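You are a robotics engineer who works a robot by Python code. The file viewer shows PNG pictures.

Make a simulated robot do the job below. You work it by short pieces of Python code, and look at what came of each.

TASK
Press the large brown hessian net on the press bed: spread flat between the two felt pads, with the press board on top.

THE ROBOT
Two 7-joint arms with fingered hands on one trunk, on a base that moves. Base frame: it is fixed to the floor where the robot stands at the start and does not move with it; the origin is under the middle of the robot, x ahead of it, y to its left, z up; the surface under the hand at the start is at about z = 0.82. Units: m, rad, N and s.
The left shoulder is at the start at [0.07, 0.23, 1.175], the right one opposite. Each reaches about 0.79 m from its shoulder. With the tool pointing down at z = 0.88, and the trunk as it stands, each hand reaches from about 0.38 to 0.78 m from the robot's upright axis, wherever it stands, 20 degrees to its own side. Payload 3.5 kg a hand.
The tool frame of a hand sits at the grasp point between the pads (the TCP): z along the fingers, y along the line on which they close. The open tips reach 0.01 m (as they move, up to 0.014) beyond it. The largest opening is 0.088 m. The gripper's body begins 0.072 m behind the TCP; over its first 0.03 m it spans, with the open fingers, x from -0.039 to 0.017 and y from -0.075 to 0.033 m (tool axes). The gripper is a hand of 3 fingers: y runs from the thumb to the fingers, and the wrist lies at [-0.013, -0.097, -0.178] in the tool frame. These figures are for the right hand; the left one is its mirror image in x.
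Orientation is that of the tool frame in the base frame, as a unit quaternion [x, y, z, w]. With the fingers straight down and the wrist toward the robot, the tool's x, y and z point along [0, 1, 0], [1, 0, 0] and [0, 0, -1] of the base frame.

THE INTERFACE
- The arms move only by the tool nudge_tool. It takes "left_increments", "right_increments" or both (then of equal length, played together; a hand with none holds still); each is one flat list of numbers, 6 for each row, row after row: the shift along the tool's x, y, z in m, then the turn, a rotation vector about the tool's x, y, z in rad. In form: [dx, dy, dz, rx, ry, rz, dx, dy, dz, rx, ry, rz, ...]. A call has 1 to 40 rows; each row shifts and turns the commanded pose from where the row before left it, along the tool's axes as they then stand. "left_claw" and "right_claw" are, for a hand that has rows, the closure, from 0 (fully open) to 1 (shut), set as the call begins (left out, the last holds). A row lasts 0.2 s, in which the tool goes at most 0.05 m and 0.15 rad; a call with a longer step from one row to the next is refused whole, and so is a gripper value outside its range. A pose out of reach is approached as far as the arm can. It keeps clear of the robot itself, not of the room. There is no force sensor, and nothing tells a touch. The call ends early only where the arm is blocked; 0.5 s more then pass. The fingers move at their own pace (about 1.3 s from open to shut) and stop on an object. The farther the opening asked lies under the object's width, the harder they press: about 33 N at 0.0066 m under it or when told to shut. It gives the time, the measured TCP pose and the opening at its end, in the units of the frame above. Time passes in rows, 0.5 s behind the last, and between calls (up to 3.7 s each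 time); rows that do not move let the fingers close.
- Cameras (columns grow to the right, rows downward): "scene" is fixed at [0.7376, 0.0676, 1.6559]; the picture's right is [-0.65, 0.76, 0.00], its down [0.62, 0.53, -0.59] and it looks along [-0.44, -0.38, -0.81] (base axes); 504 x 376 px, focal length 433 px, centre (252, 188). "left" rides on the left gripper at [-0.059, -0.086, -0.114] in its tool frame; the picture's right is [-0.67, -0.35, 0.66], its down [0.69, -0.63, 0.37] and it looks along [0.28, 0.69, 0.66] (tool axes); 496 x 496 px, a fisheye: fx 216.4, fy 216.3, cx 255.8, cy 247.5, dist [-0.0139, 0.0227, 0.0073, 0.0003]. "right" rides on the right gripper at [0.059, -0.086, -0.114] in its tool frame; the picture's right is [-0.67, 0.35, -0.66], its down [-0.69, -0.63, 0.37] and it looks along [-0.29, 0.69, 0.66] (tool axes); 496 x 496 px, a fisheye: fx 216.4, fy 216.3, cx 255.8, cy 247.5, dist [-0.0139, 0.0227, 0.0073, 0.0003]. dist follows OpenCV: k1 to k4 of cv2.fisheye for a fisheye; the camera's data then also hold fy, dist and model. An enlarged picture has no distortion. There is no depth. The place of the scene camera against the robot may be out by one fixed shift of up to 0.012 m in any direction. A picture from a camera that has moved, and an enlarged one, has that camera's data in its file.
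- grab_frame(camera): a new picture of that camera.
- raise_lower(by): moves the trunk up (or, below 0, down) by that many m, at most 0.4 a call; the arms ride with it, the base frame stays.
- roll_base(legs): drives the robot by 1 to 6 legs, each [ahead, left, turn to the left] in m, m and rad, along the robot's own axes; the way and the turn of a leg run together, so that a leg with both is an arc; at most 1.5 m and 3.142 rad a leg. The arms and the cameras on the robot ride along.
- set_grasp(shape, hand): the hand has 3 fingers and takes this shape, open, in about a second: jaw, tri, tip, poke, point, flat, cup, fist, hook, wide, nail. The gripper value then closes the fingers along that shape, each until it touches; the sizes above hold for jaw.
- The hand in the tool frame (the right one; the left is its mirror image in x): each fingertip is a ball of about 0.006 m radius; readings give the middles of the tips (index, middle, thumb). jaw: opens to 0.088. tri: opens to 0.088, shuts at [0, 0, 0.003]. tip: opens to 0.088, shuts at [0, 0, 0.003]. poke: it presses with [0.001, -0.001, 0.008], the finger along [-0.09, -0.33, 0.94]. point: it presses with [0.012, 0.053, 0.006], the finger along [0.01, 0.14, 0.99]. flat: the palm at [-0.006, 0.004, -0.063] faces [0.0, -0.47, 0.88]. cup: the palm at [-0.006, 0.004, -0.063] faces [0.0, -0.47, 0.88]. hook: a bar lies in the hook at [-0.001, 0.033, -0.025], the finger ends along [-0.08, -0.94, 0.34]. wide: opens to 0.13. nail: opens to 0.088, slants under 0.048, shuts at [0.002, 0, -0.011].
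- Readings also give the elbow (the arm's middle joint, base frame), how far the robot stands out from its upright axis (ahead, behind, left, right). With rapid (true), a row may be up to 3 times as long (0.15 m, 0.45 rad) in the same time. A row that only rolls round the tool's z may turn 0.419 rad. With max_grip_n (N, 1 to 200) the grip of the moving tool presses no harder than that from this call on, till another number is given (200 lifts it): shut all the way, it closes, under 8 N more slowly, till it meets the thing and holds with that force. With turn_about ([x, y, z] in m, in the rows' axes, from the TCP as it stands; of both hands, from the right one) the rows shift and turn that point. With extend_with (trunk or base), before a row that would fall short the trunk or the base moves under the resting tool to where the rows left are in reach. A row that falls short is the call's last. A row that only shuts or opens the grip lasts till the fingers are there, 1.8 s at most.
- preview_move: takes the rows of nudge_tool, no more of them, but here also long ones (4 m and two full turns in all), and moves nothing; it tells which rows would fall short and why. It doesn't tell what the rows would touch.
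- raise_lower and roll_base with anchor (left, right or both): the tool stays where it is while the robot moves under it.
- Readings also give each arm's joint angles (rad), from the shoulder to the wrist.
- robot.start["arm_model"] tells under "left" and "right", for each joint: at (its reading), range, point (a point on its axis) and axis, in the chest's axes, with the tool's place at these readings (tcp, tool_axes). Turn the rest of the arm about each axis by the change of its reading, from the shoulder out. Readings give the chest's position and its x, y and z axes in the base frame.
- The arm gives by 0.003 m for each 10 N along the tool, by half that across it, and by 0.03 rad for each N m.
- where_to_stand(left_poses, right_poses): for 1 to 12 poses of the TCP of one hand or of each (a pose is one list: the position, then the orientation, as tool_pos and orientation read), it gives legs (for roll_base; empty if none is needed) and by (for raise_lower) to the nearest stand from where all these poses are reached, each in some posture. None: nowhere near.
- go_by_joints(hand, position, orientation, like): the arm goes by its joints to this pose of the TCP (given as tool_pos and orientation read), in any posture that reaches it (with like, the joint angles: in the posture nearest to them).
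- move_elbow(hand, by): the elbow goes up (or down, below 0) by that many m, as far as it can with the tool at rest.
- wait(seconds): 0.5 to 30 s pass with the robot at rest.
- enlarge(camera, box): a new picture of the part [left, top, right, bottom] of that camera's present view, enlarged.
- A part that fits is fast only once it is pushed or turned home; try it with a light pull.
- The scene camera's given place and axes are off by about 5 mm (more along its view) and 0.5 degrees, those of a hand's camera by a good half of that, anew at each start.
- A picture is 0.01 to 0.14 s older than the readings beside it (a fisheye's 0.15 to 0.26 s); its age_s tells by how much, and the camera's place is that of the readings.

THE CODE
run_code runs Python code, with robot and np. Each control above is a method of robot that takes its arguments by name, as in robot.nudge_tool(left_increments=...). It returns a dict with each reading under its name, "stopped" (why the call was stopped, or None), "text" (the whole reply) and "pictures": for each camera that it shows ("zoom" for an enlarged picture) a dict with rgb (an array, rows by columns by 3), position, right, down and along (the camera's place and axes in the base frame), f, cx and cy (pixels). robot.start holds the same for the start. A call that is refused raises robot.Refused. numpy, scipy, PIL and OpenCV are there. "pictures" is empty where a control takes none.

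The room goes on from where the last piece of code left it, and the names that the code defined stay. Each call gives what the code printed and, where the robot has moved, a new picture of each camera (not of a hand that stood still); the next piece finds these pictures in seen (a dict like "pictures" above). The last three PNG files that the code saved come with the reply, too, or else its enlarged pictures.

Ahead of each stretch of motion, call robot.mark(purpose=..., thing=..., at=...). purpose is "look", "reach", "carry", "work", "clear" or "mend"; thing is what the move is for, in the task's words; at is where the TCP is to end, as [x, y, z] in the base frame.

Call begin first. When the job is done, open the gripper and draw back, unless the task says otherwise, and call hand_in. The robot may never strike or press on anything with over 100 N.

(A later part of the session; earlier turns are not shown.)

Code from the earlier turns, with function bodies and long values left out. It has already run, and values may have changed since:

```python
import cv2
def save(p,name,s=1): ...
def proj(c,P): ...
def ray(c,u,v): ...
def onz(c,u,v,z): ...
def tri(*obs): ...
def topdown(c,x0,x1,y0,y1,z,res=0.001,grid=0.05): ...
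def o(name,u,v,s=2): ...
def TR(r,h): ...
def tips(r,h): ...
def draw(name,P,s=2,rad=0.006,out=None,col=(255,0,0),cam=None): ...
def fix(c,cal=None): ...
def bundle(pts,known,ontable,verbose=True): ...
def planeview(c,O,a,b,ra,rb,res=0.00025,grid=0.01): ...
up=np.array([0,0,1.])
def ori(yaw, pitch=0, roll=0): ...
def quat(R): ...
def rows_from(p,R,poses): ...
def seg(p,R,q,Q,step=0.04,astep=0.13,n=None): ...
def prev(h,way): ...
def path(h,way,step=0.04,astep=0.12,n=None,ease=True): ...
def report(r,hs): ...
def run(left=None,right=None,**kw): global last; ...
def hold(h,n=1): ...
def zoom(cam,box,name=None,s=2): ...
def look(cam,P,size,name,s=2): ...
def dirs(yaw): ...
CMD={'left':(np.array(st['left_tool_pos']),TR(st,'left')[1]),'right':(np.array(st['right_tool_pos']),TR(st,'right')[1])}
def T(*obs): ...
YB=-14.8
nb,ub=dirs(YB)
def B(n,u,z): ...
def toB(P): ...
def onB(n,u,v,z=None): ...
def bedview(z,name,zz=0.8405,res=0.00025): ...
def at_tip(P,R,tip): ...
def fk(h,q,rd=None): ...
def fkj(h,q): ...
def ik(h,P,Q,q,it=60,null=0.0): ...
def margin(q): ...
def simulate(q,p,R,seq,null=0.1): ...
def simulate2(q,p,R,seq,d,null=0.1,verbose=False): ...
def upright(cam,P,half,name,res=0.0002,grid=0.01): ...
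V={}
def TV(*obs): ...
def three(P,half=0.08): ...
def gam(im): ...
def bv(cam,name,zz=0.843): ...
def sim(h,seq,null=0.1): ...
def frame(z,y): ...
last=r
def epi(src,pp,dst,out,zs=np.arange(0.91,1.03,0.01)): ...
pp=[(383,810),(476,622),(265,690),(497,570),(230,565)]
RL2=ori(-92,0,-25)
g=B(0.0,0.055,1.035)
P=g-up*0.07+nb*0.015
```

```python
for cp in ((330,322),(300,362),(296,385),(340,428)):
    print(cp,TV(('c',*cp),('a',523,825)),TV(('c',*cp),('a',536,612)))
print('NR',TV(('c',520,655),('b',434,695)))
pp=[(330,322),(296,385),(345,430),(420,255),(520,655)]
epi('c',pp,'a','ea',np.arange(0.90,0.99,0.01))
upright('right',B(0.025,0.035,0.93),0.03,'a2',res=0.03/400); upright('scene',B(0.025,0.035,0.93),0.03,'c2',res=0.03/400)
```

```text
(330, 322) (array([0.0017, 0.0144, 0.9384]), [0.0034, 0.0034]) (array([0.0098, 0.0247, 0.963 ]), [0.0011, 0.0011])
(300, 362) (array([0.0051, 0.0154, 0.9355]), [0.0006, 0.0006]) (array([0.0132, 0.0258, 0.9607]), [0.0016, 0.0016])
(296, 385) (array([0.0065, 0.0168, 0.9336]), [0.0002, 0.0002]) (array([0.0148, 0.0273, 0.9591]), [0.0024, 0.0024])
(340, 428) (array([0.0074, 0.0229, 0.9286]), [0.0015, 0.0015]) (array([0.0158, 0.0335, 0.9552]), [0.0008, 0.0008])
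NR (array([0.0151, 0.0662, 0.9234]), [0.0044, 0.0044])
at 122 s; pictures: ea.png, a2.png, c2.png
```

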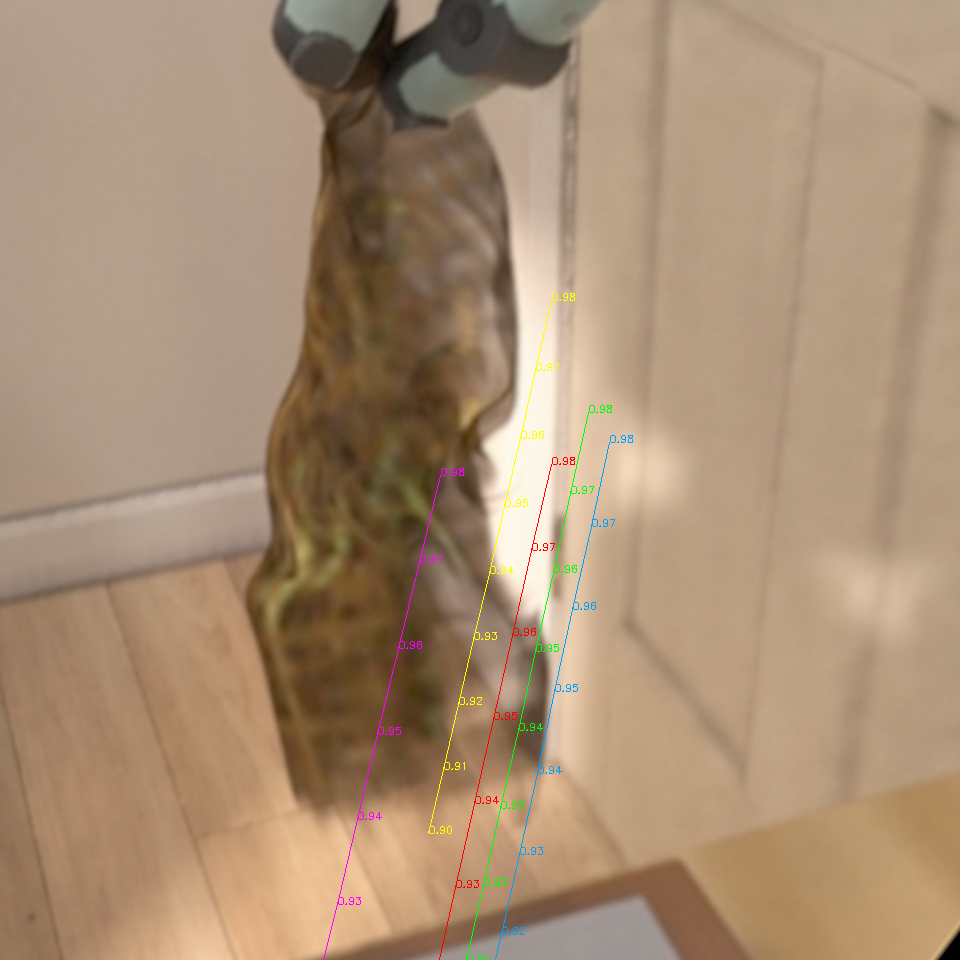

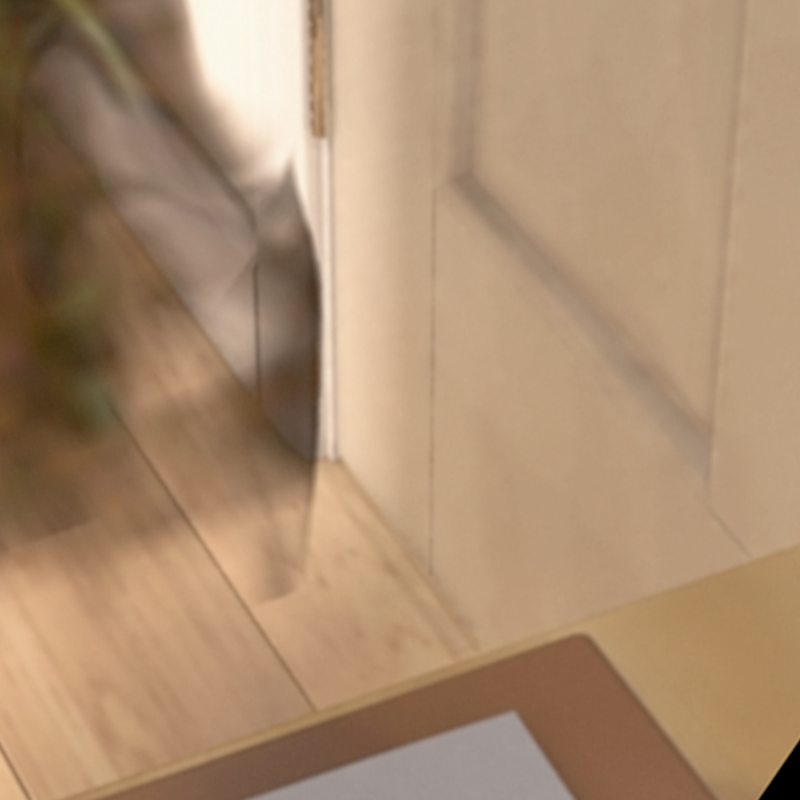

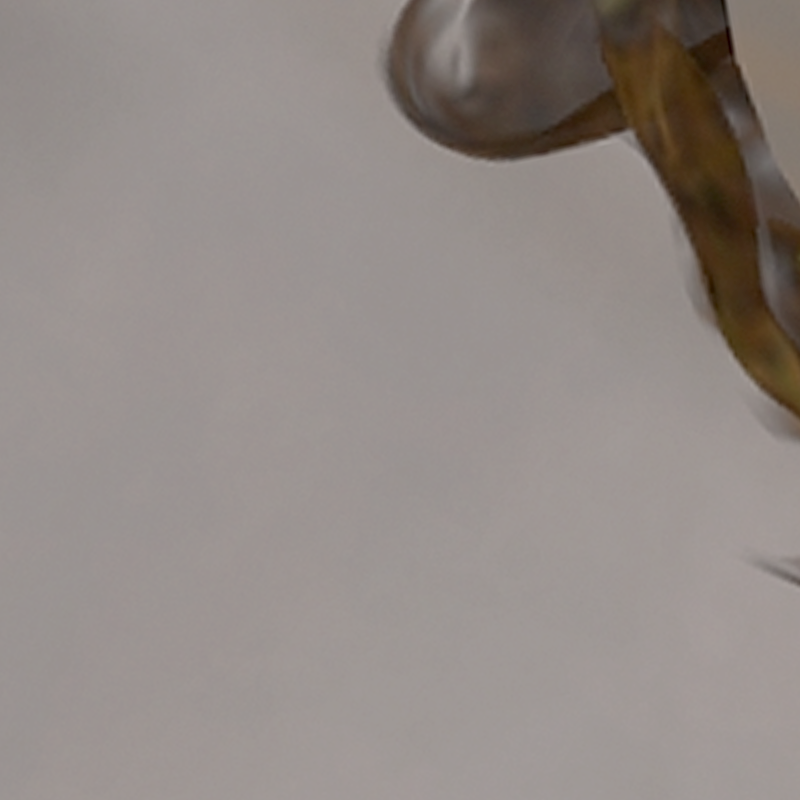

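```python
V['a_old']=V['a']; V['c_old']=V['c']
PF=B(0.008,0.020,0.944); RR=ori(YB,0,60)
robot.mark(purpose='reach',thing='second corner of the hessian net',at=[float(v) for v in PF])
r=run(right=path('right',[(PF-RR[:,2]*0.028,RR)],step=0.02))
upright('right',PF,0.05,'a',res=0.05/450); upright('left',PF,0.05,'b',res=0.05/450); upright('scene',PF,0.05,'c',res=0.05/450)
```

```text
t 123.5 stopped None chest [-0.0936, -0.0018, 1.1487]
right pos [ 0.3767 -0.143   0.9589] err [-0.0017 -0.0012  0.0009] rot err [-0.0041  0.0017 -0.0048] w 0.0325
  tips tool [[0.0057, 0.0229, 0.0031], [-0.0104, 0.0223, 0.0042], [0.0002, -0.023, 0.0014]] 
  tips [[0.4003, -0.1436, 0.9622], [0.3978, -0.1504, 0.9478], [0.3548, -0.1358, 0.9584]] 
  q [0.274, 0.382, 0.0, 2.229, 1.098, -1.354, 1.449] elbow [0.0202, -0.3508, 0.8695]
at 124 s; pictures: scene, right, a.png, b.png, c.png
```

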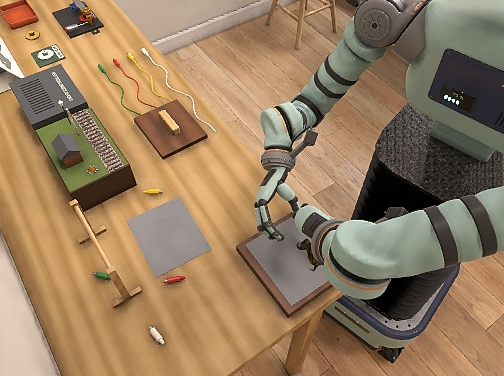

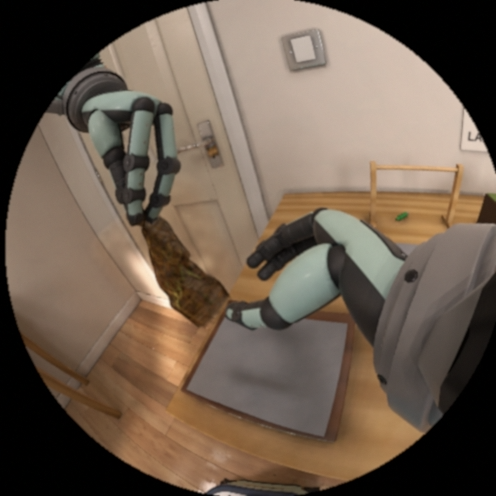

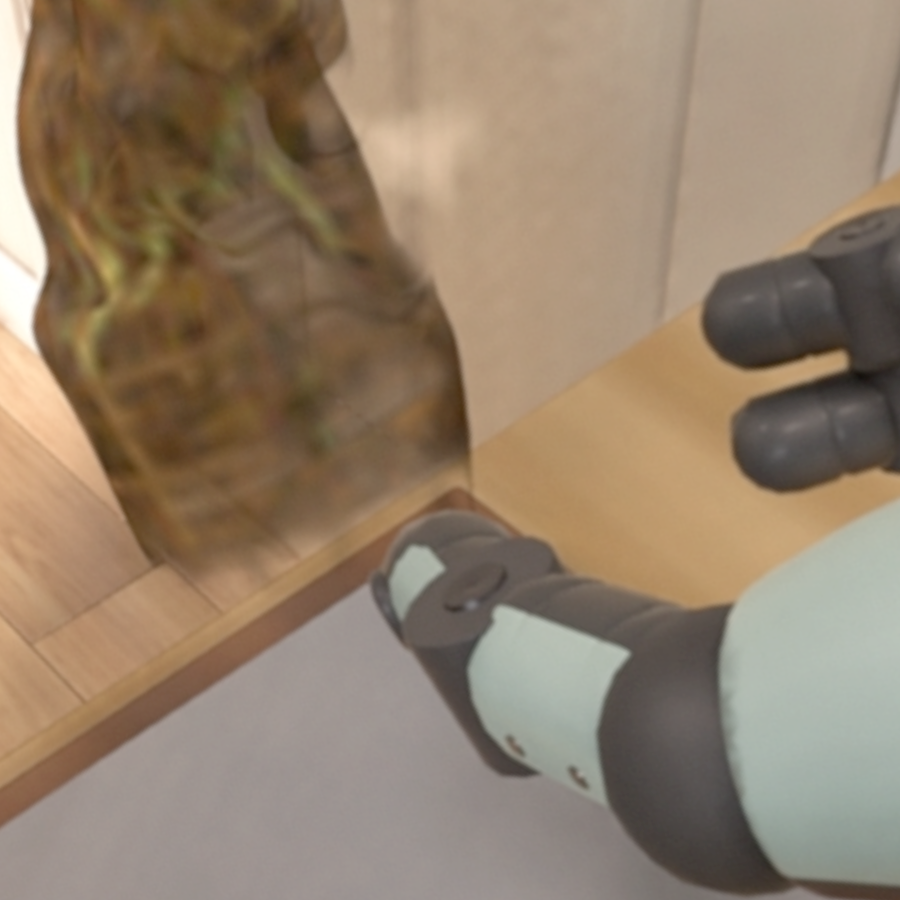

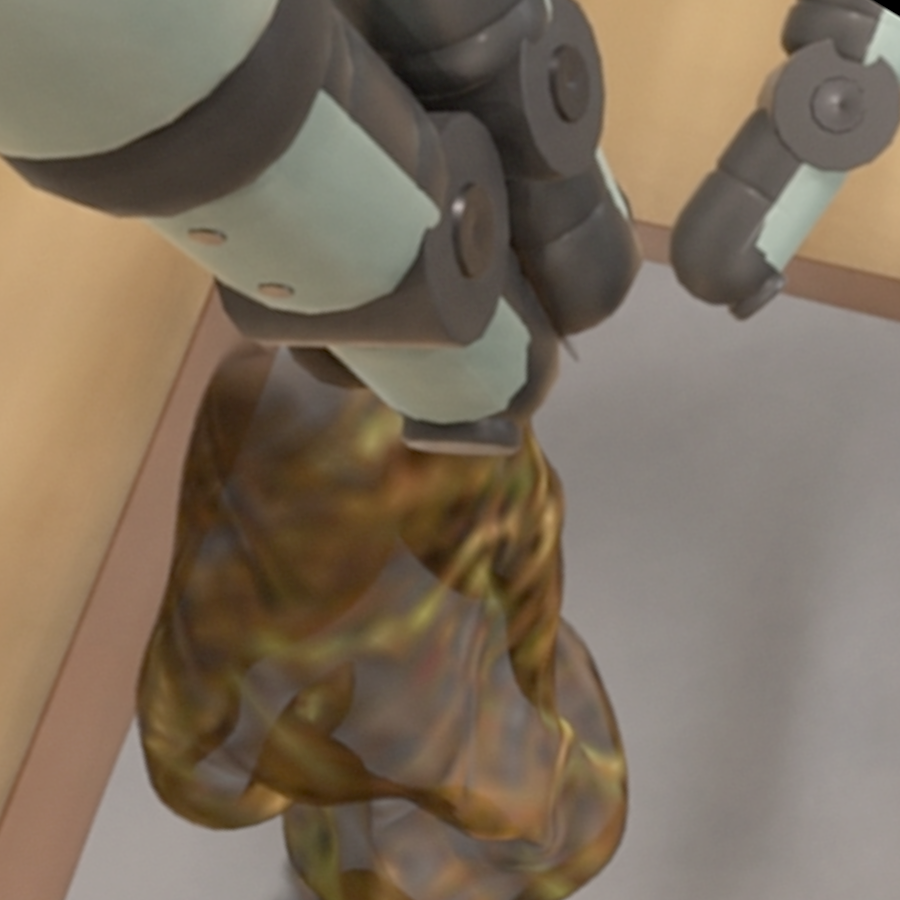

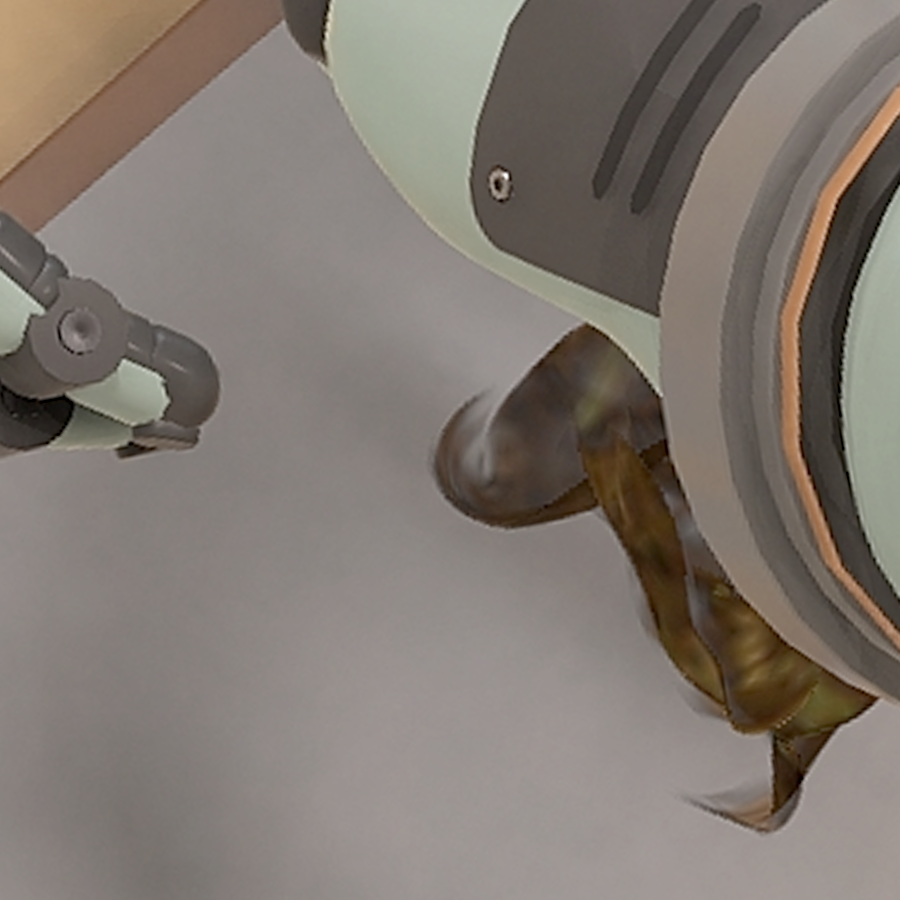

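```python
print(TV(('a',432,280),('a_old',536,612)),TV(('a',470,490),('a_old',530,815)),TV(('a',325,440),('a_old',433,722)))
print('index seen',TV(('a',748,315),('c',180,385)),'thumb',TV(('a',440,570),('b',718,250)),[toB(t) for t in tips(last,'right')])
PF=B(0.0105,0.021,0.945)
r=run(right=path('right',[(PF,RR)],n=4),right_claw=0.7)
upright('right',PF,0.05,'a',res=0.05/450); upright('scene',PF,0.05,'c',res=0.05/450)
```

```text
(array([0.0125, 0.0278, 0.9605]), [0.0004, 0.0004]) (array([0.0082, 0.0172, 0.9369]), [0.0019, 0.0019]) (array([-0.0013,  0.0307,  0.9436]), [0.0004, 0.0004])
index seen (array([ 0.0301, -0.0003,  0.9632]), [0.0006, 0.0006]) thumb (array([-0.0153, -0.0031,  0.9604]), [0.0005, 0.0005]) [array([ 0.0296, -0.0004,  0.9622]), array([ 0.029 , -0.0076,  0.9478]), array([-0.0163, -0.0045,  0.9584])]
t 125.3 stopped None chest [-0.0937, -0.0017, 1.1487]
right pos [ 0.3878 -0.1181  0.9443] err [ 0.0006 -0.0001 -0.0007] rot err [-0.0027  0.0028 -0.004 ] w 0.0258
  tips tool [[0.0051, 0.0188, 0.0033], [-0.0098, 0.019, 0.0038], [-0.0005, -0.02, 0.0031]] 
  tips [[0.4074, -0.1177, 0.947], [0.4057, -0.1246, 0.9339], [0.3691, -0.1106, 0.9423]] 
  q [0.295, 0.318, -0.065, 2.178, 1.0, -1.316, 1.428] elbow [0.0236, -0.3288, 0.8619]
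at 126 s; pictures: scene, right, a.png, c.png
```

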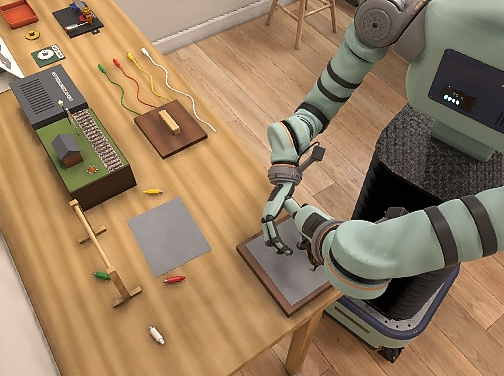

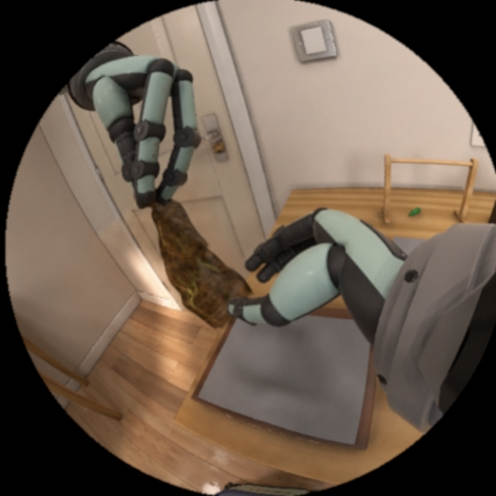

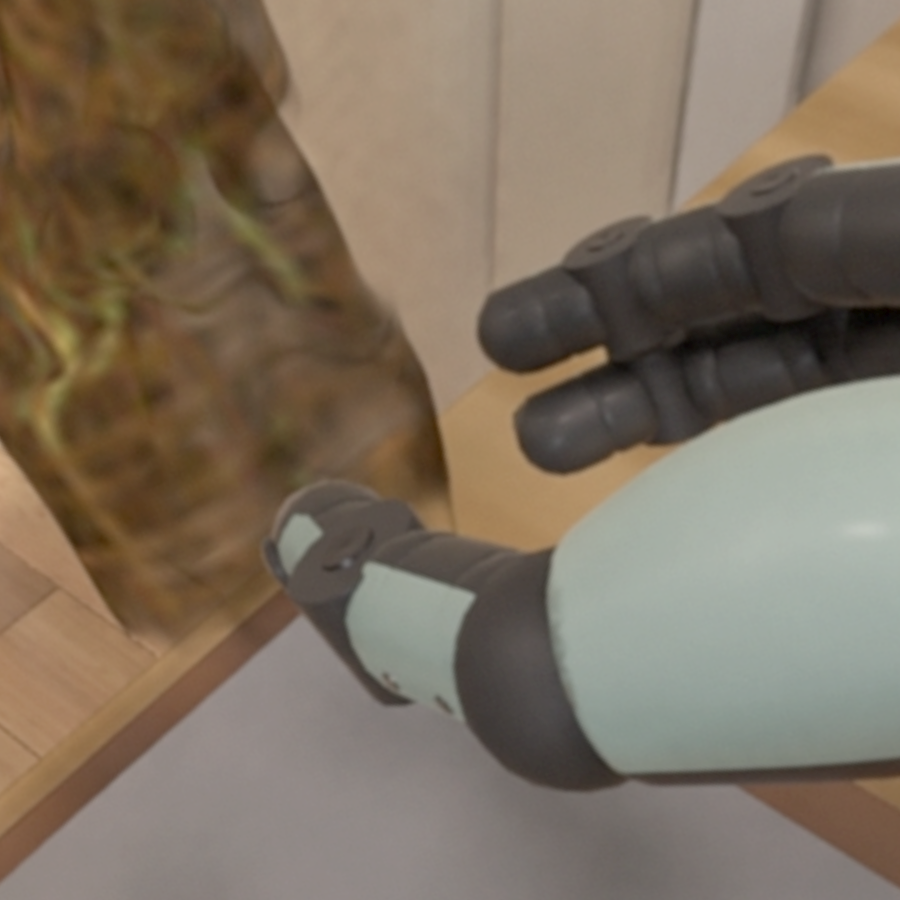

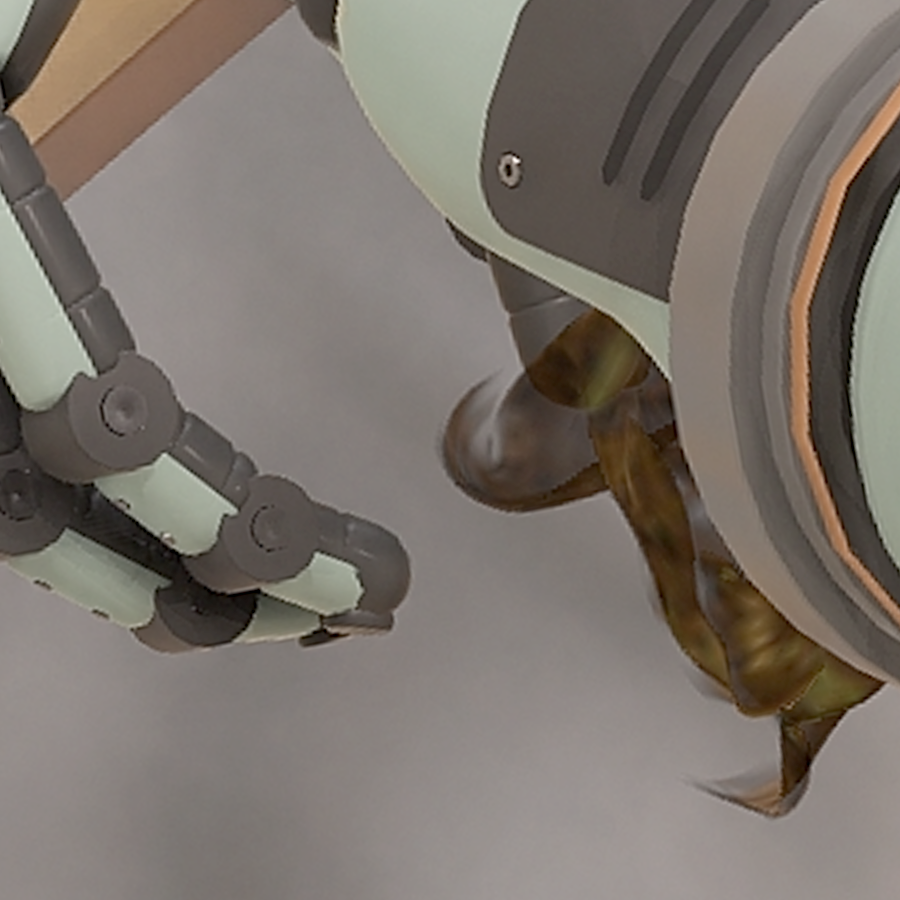

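```python
r=run(right=hold('right',9),right_claw=1.0,max_grip_n=5)
upright('right',PF,0.05,'a',res=0.05/450); upright('scene',PF,0.05,'c',res=0.05/450)
```

```text
t 128.9 stopped None chest [-0.0936, -0.0017, 1.1487]
right pos [ 0.3877 -0.1181  0.9443] err [ 0.0005 -0.0001 -0.0007] rot err [-0.0041  0.0017 -0.0048] w 0.0
  tips tool [[0.0056, 0.0033, 0.0043], [-0.0086, -0.0002, 0.0035], [0.0004, -0.005, 0.004]] 
  tips [[0.3926, -0.1126, 0.947], [0.3872, -0.1193, 0.9351], [0.3838, -0.1133, 0.9426]] 
  q [0.295, 0.319, -0.065, 2.178, 1.0, -1.318, 1.428] elbow [0.0236, -0.3288, 0.8619]
at 130 s; pictures: scene, right, a.png, c.png
```

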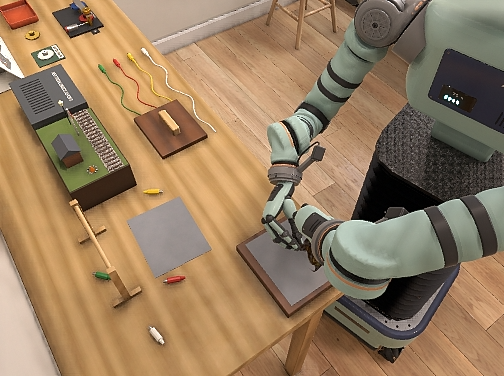

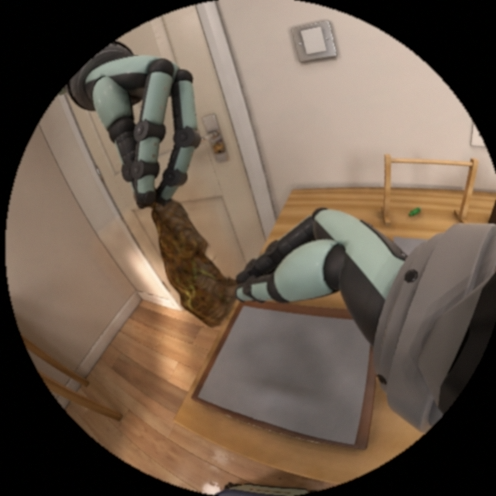

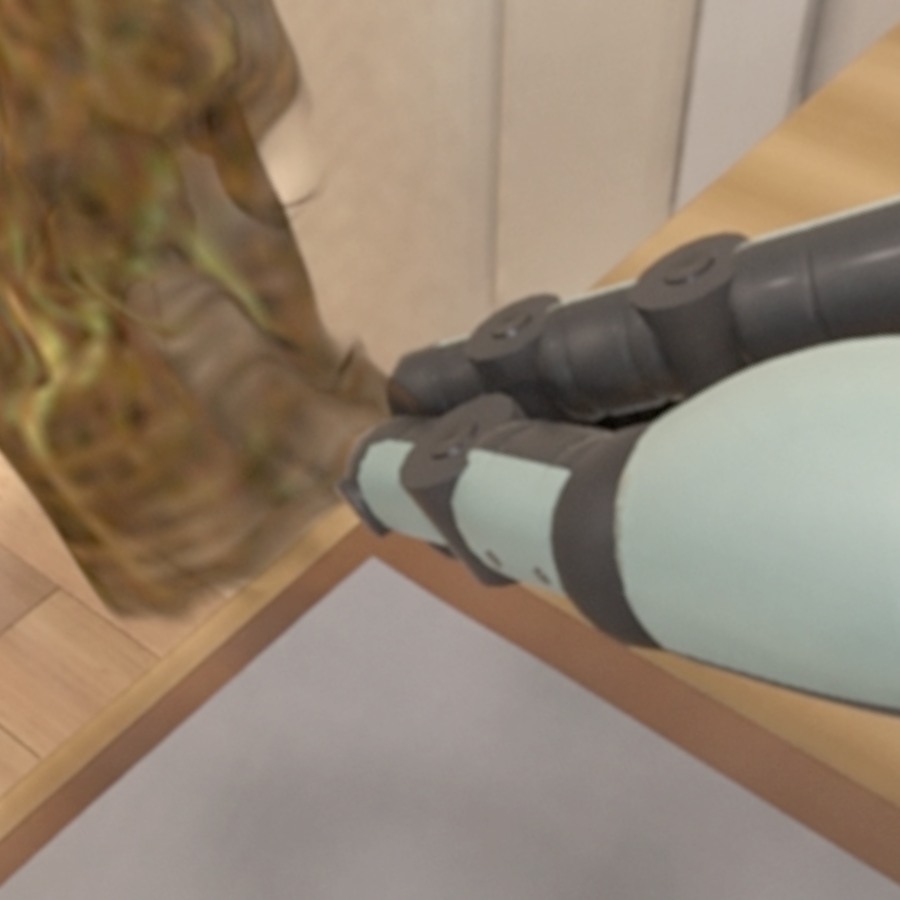

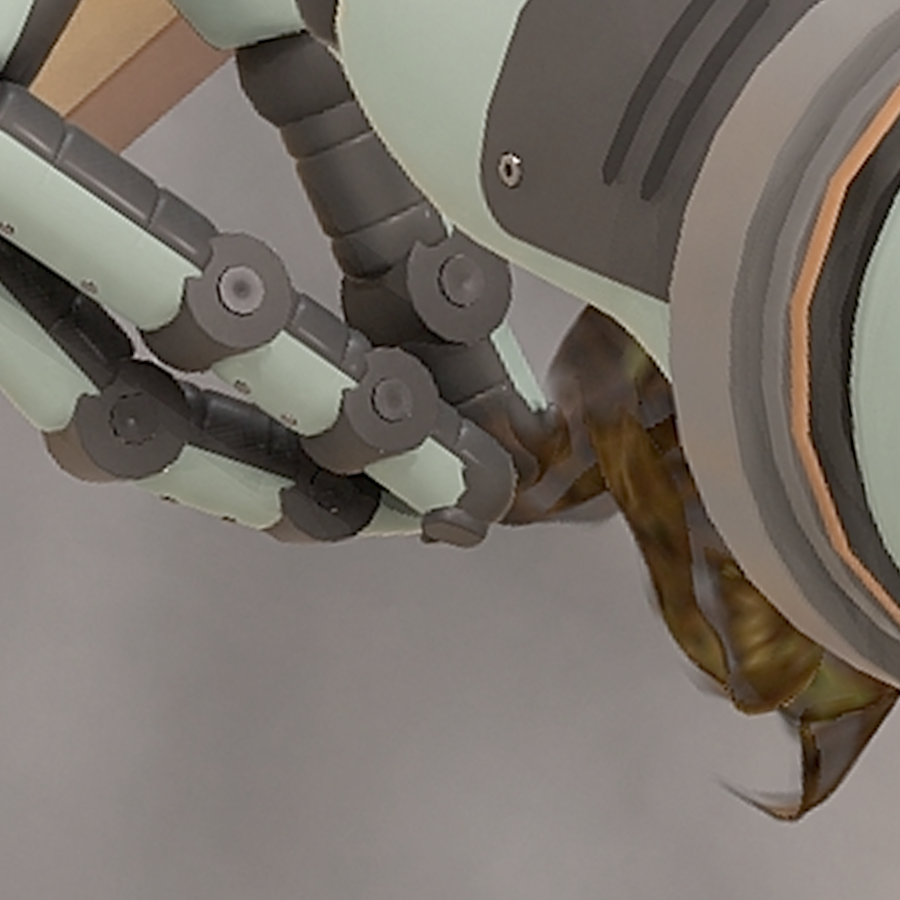

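```python
def duo(wl,wr,n=None,**kw):
    pl=path('left',wl,**kw); pr=path('right',wr,**kw); N=n or max(len(pl),len(pr))
    pl=path('left',wl,n=N,**kw); pr=path('right',wr,n=N,**kw); assert len(pl)==len(pr)
    print('dist',np.round([np.linalg.norm(a[0]-b[0]) for a,b in zip(pl,pr)],3))
    t=robot.preview_move(left_increments=rows_from(*CMD['left'],pl),right_increments=rows_from(*CMD['right'],pr))['text']; print(t.split('\n')[0])
    assert t.startswith('every row'); return pl,pr
RL3=ori(YB-10,0,-45); RR3=ori(YB,0,30)
pl,pr=duo([(B(0.008,0.063,1.018),ori(-60,0,-35)),(B(0.02,0.056,0.99),RL3)],[(B(0.015,-0.02,0.953),ori(YB,0,45)),(B(0.02,-0.056,0.99),RR3)],step=0.012,astep=0.11)
robot.mark(purpose='work',thing='large brown hessian net',at=[float(v) for v in B(0.02,-0.056,0.99)])
r=run(left=pl,right=pr)
print('tip gap',np.linalg.norm(tips(last,'left').mean(0)-tips(last,'right').mean(0)))
three(B(0.02,0,0.96),0.085)
```

```text
dist [0.098 0.1   0.101 0.103 0.105 0.107 0.108 0.109 0.109 0.11  0.11  0.111
 0.112]
every row is in reach
t 136.7 stopped None chest [-0.0936, -0.0017, 1.1487]
left pos [ 0.4041 -0.0845  0.9885] err [-0.0013  0.0021 -0.0015] rot err [-0.0005  0.0004 -0.0022] w 0.0
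  tips tool [[-0.006, 0.0008, 0.0032], [0.0102, 0.0009, 0.0053], [0.0006, -0.0041, 0.0047]] 
  tips [[0.4021, -0.0907, 0.9905], [0.4064, -0.0817, 0.9775], [0.3992, -0.0854, 0.9848]] 
  q [2.007, 0.693, -2.011, 1.662, -2.519, -0.042, -0.778] elbow [0.2447, 0.2888, 1.2604]
right pos [ 0.3764 -0.1945  0.9891] err [-0.0004  0.0004 -0.0009] rot err [ 0.0061 -0.0002 -0.0015] w 0.0
  tips tool [[0.0056, 0.0033, 0.0043], [-0.0086, -0.0002, 0.0035], [0.0004, -0.005, 0.004]] 
  tips [[0.3814, -0.1886, 0.9882], [0.3747, -0.1999, 0.9817], [0.3722, -0.1909, 0.9859]] 
  q [0.562, 0.681, -0.063, 2.267, 1.374, -2.002, 1.805] elbow [0.1, -0.409, 0.9409]
tip gap 0.11039504077459616
at 139 s; pictures: scene, right, left, a.png, b.png, c.png
```

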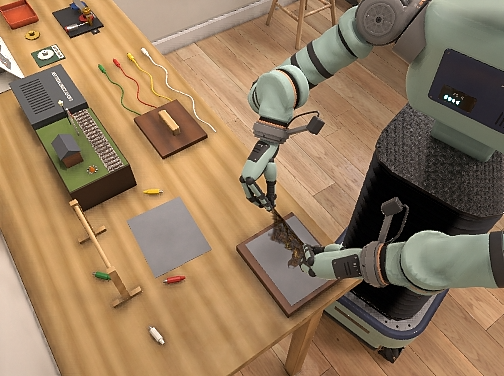

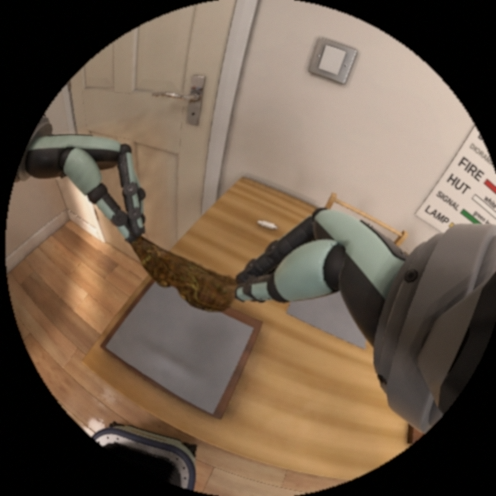

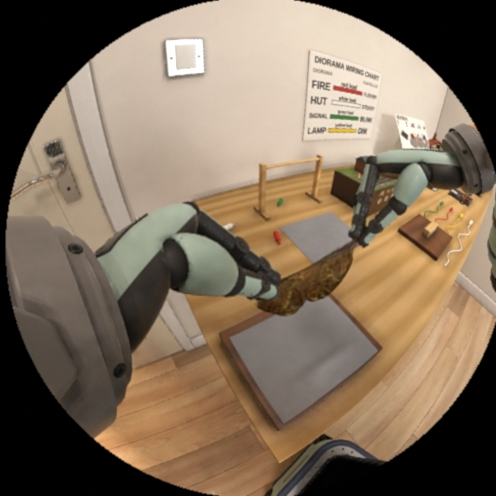

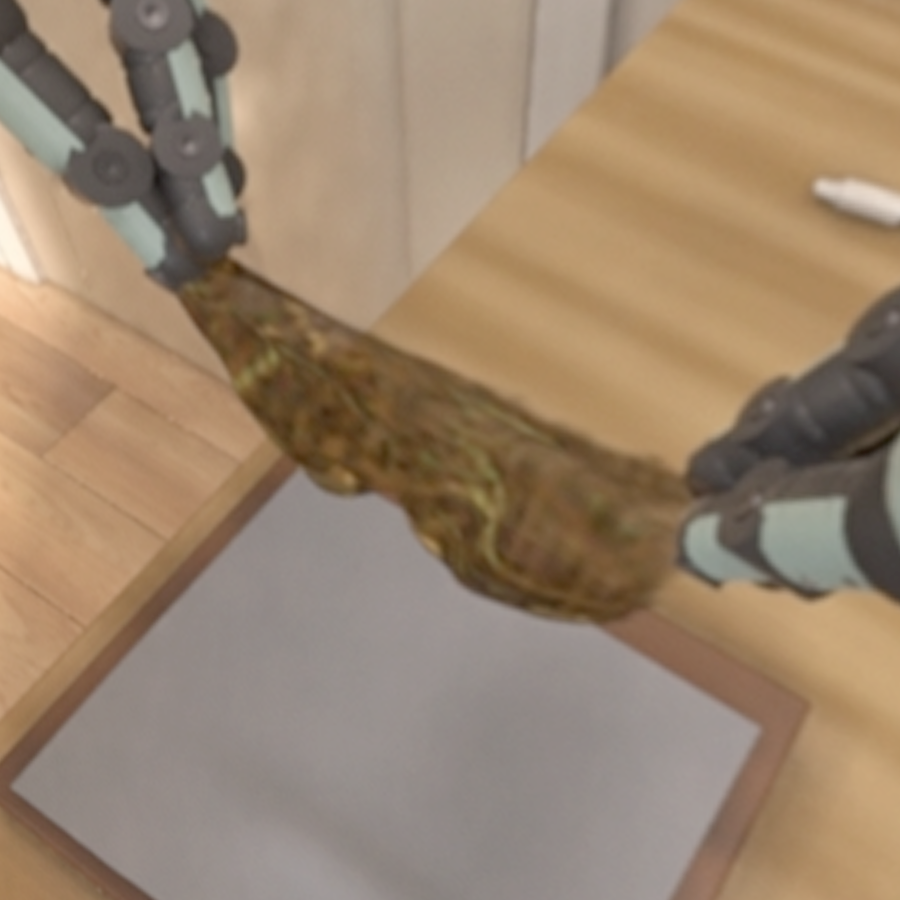

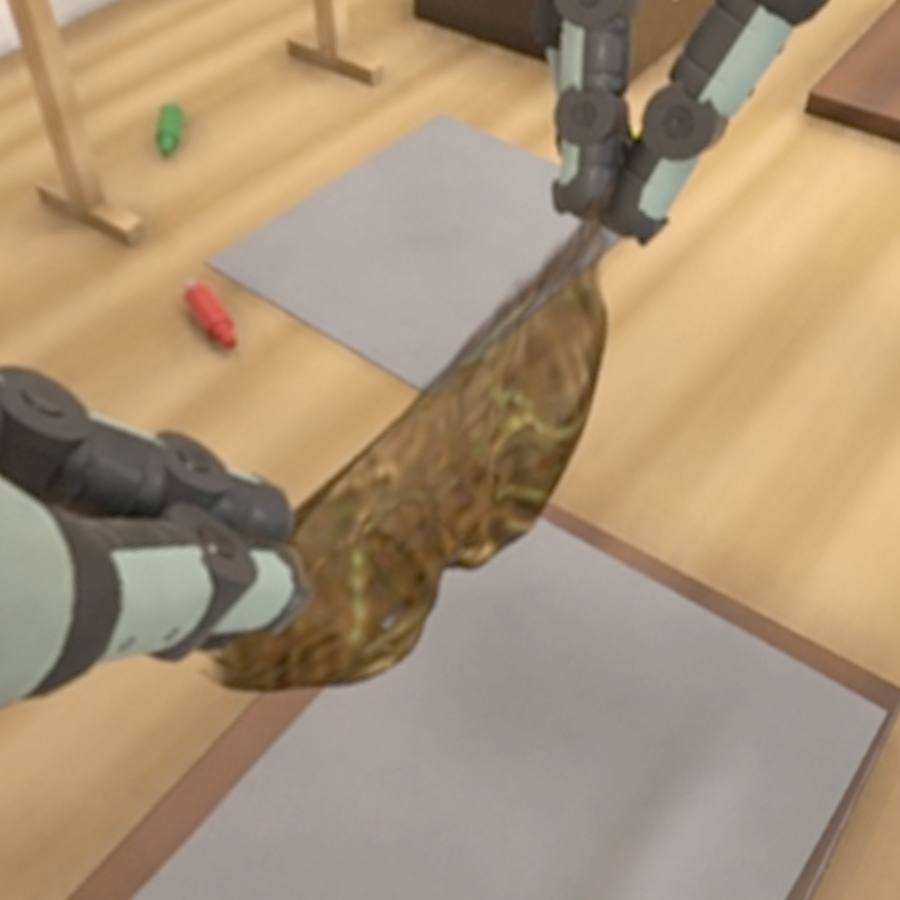

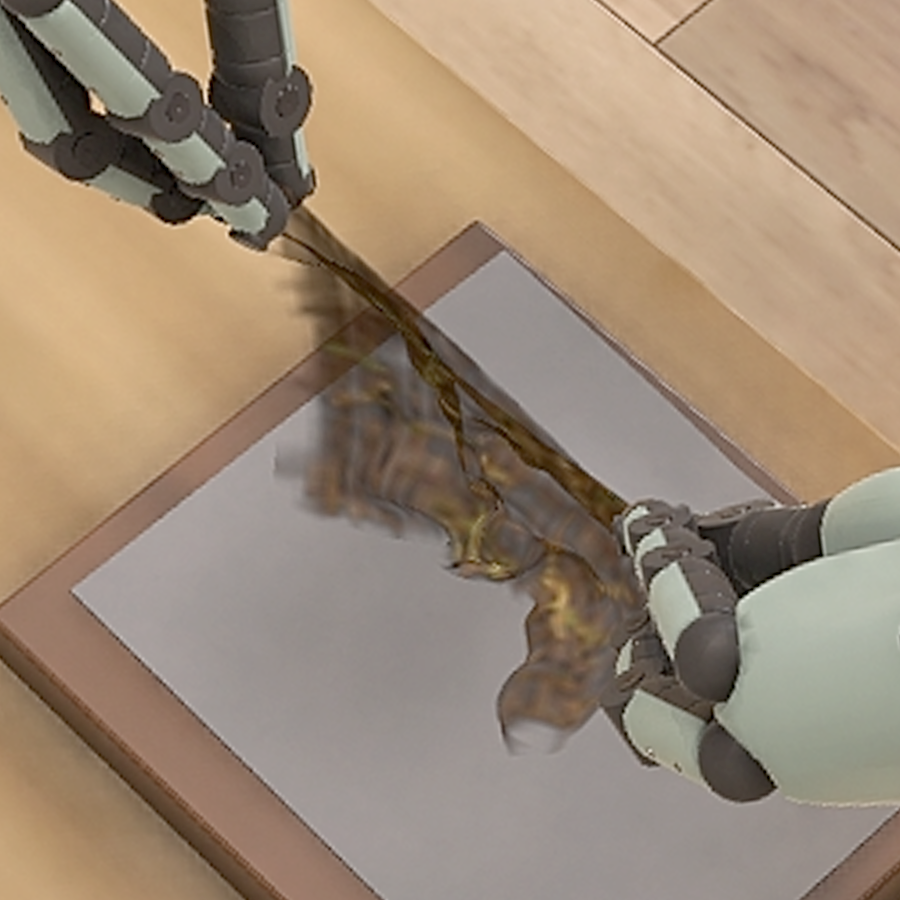

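```python
RL4=ori(YB-20,22,-28); RR4=ori(YB+5,22,22)
wl=[(B(0.0,0.0565,0.915),ori(YB-15,14,-35)),(B(-0.022,0.057,0.88),RL4),(B(-0.05,0.057,0.856),RL4)]
wr=[(B(0.0,-0.0565,0.915),ori(YB+3,14,25)),(B(-0.022,-0.057,0.88),RR4),(B(-0.05,-0.057,0.856),RR4)]
sim('left',[('w',)+w for w in wl]); sim('right',[('w',)+w for w in wr])
pl,pr=duo(wl,wr,step=0.016,astep=0.1)
robot.mark(purpose='carry',thing='large brown hessian net',at=[float(v) for v in wr[-1][0]])
r=run(left=pl,right=pr)
print('tip gap',np.linalg.norm(tips(last,'left').mean(0)-tips(last,'right').mean(0)))
three(B(-0.01,0,0.85),0.085)
```

```text
left w       [ 1.54  0.72 -1.63  1.76 -2.85  0.34 -1.33] m 0.01 err 0.0 elb [0.25 0.33 1.14] wr [0.33 0.08 1.03]
  left w       [ 1.16  0.7  -1.32  1.82 -2.86  0.5  -1.88] m 0.0 err 0.0181 elb [0.22 0.36 1.04] wr [0.3  0.09 0.98]
  left w       [ 0.93  0.66 -1.16  1.88 -2.86  0.58 -2.15] m 0.0 err 0.0126 elb [0.18 0.36 0.98] wr [0.27 0.09 0.96]
  right w       [ 0.24  0.55 -0.16  2.35  0.77 -1.56  1.37] m 0.17 err 0.0 elb [ 0.01 -0.39  0.89] wr [ 0.21 -0.25  1.04]
  right w       [ 0.07  0.53 -0.26  2.37  0.42 -1.26  1.23] m 0.15 err 0.0 elb [-0.04 -0.38  0.88] wr [ 0.17 -0.24  0.99]
  right w       [-0.05  0.5  -0.32  2.39  0.29 -1.17  1.21] m 0.13 err 0.0 elb [-0.08 -0.38  0.88] wr [ 0.15 -0.23  0.97]
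dist [0.112 0.112 0.112 0.113 0.113 0.113 0.113 0.114 0.114 0.114 0.114 0.114]
every row is in reach
t 145.5 stopped None chest [-0.096, -0.0007, 1.1481]
left pos [ 0.3353 -0.0661  0.8561] err [-0.0026  0.0016  0.0001] rot err [-0.0003 -0.0045 -0.0016] w 0.0
  tips tool [[-0.006, 0.0008, 0.0032], [0.0102, 0.0009, 0.0053], [0.0006, -0.0041, 0.0047]] 
  tips [[0.332, -0.0721, 0.8564], [0.3427, -0.0633, 0.8477], [0.3326, -0.0663, 0.8504]] 
  q [0.892, 0.654, -1.114, 1.901, -2.862, 0.606, -2.229] elbow [0.1706, 0.365, 0.9754]
right pos [ 0.3088 -0.1785  0.8547] err [-0.     -0.0006 -0.0013] rot err [ 0.006   0.002  -0.0012] w 0.0
  tips tool [[0.0046, 0.0017, 0.0033], [-0.0086, -0.0002, 0.0035], [0.0004, -0.005, 0.004]] 
  tips [[0.3118, -0.1734, 0.8541], [0.3098, -0.1854, 0.8486], [0.3059, -0.1761, 0.8495]] 
  q [-0.031, 0.536, -0.337, 2.391, 0.281, -1.176, 1.264] elbow [-0.0759, -0.3865, 0.8779]
tip gap 0.11423794223661767
at 146 s; pictures: scene, right, left, a.png, b.png, c.png
```

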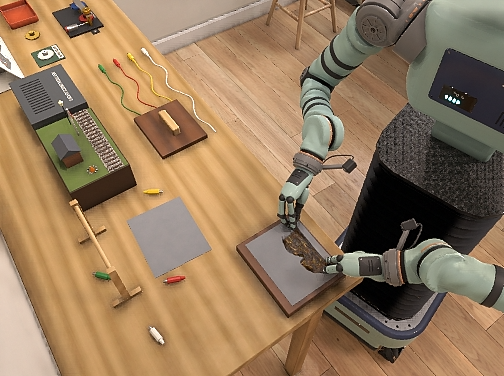

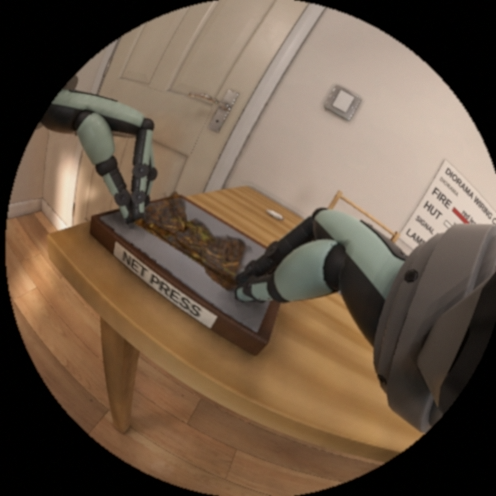

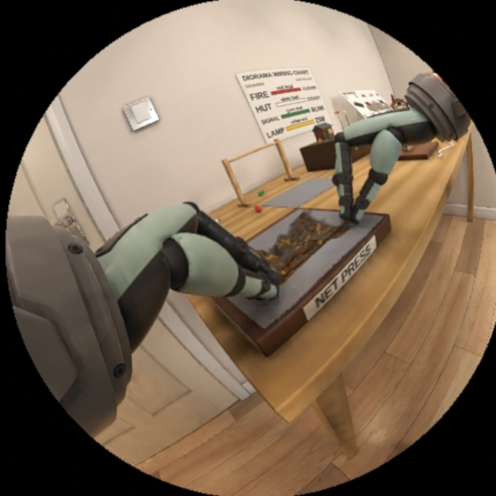

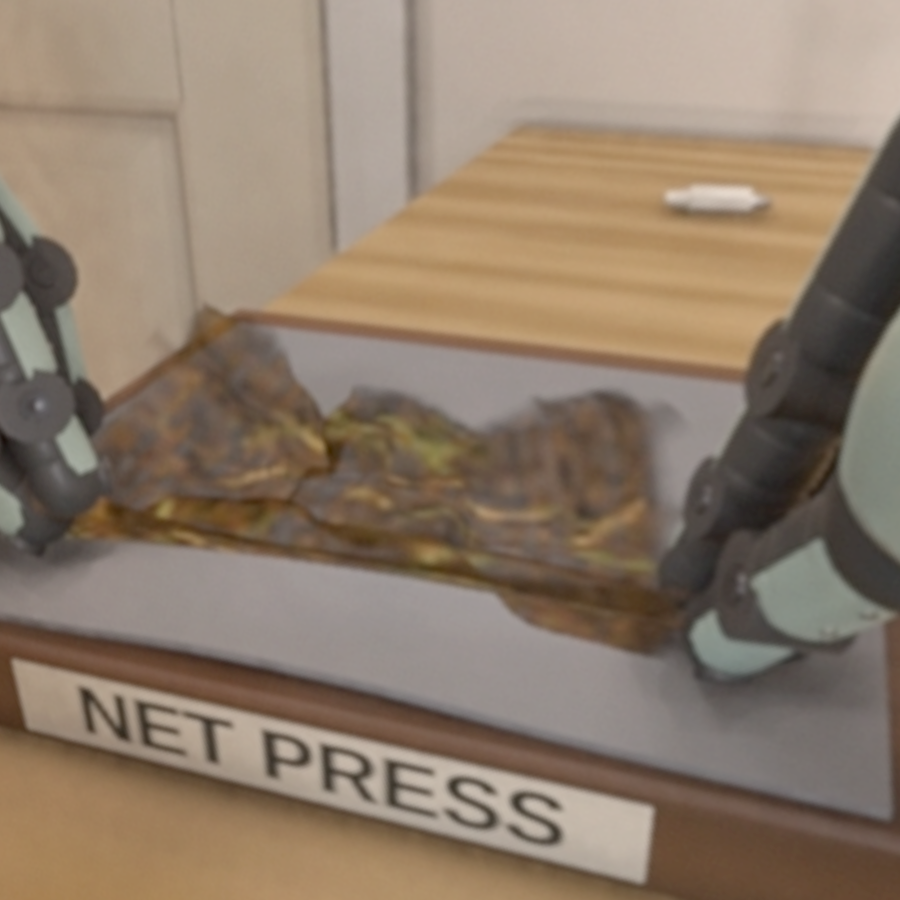

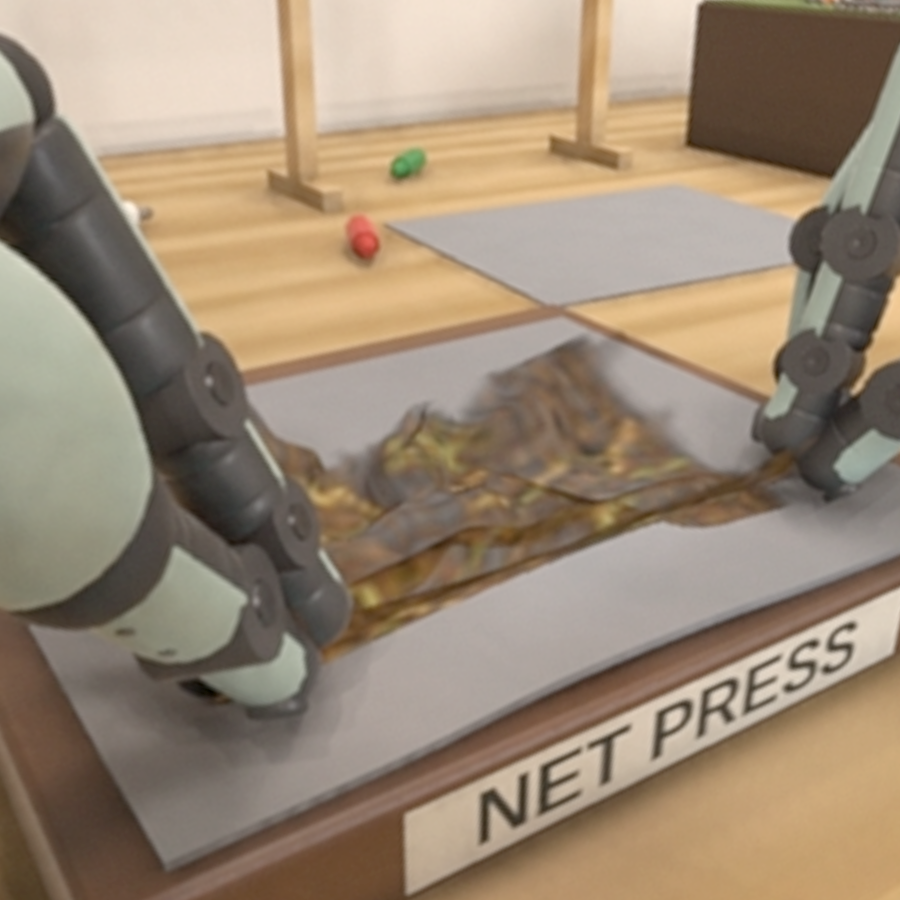

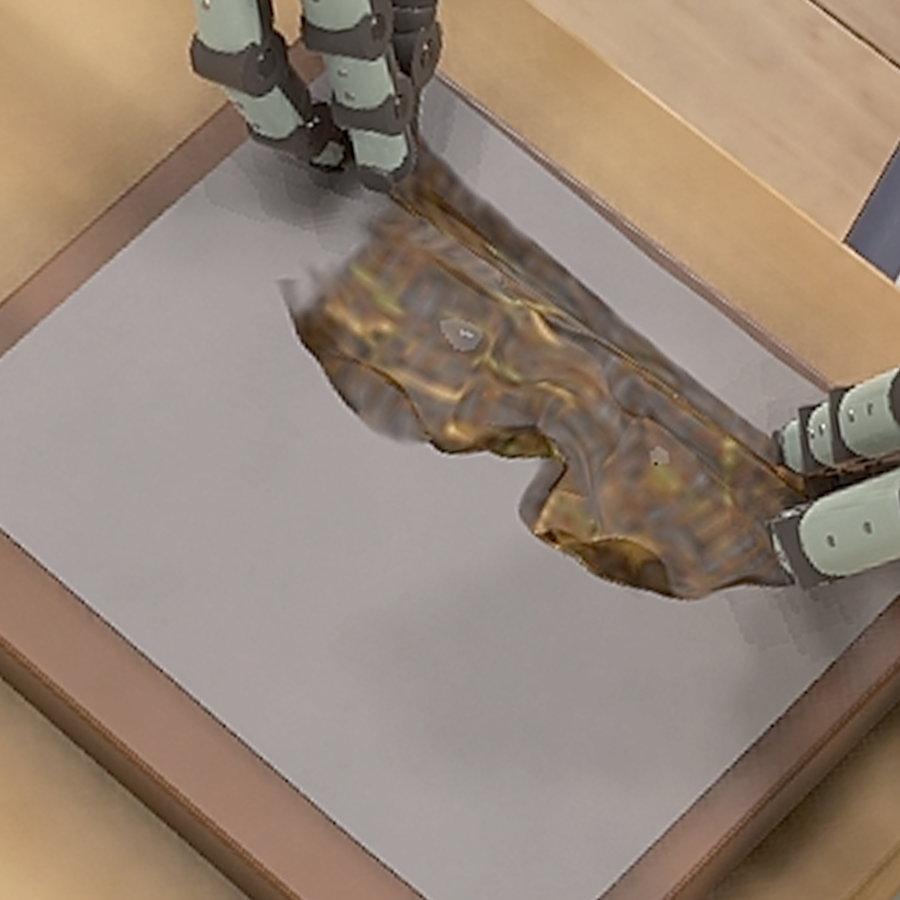

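```python
print('L tips',[toB(t) for t in tips(last,'left')]); print('R tips',[toB(t) for t in tips(last,'right')])
upright('right',B(-0.005,0.04,0.86),0.04,'a2',res=0.04/450); upright('scene',B(-0.015,0.03,0.85),0.04,'c2',res=0.04/450)
upright('left',B(-0.005,-0.04,0.86),0.04,'b2',res=0.04/450)
print('NR',TV(('a',680,415),('b',612,342),('c',283,280)), TV(('a',600,395),('b',585,340),('c',300,335)))
```

```text
L tips [array([-0.0546,  0.0513,  0.8564]), array([-0.0466,  0.0625,  0.8477]), array([-0.0555,  0.0571,  0.8504])]
R tips [array([-0.0483, -0.0519,  0.8541]), array([-0.0471, -0.064 ,  0.8486]), array([-0.0533, -0.0559,  0.8495])]
NR (array([-0.0088, -0.0416,  0.8634]), [0.0005, 0.0015, 0.0015]) (array([-0.0059, -0.031 ,  0.864 ]), [0.004, 0.0032, 0.003])
at 146 s; pictures: a2.png, c2.png, b2.png
```

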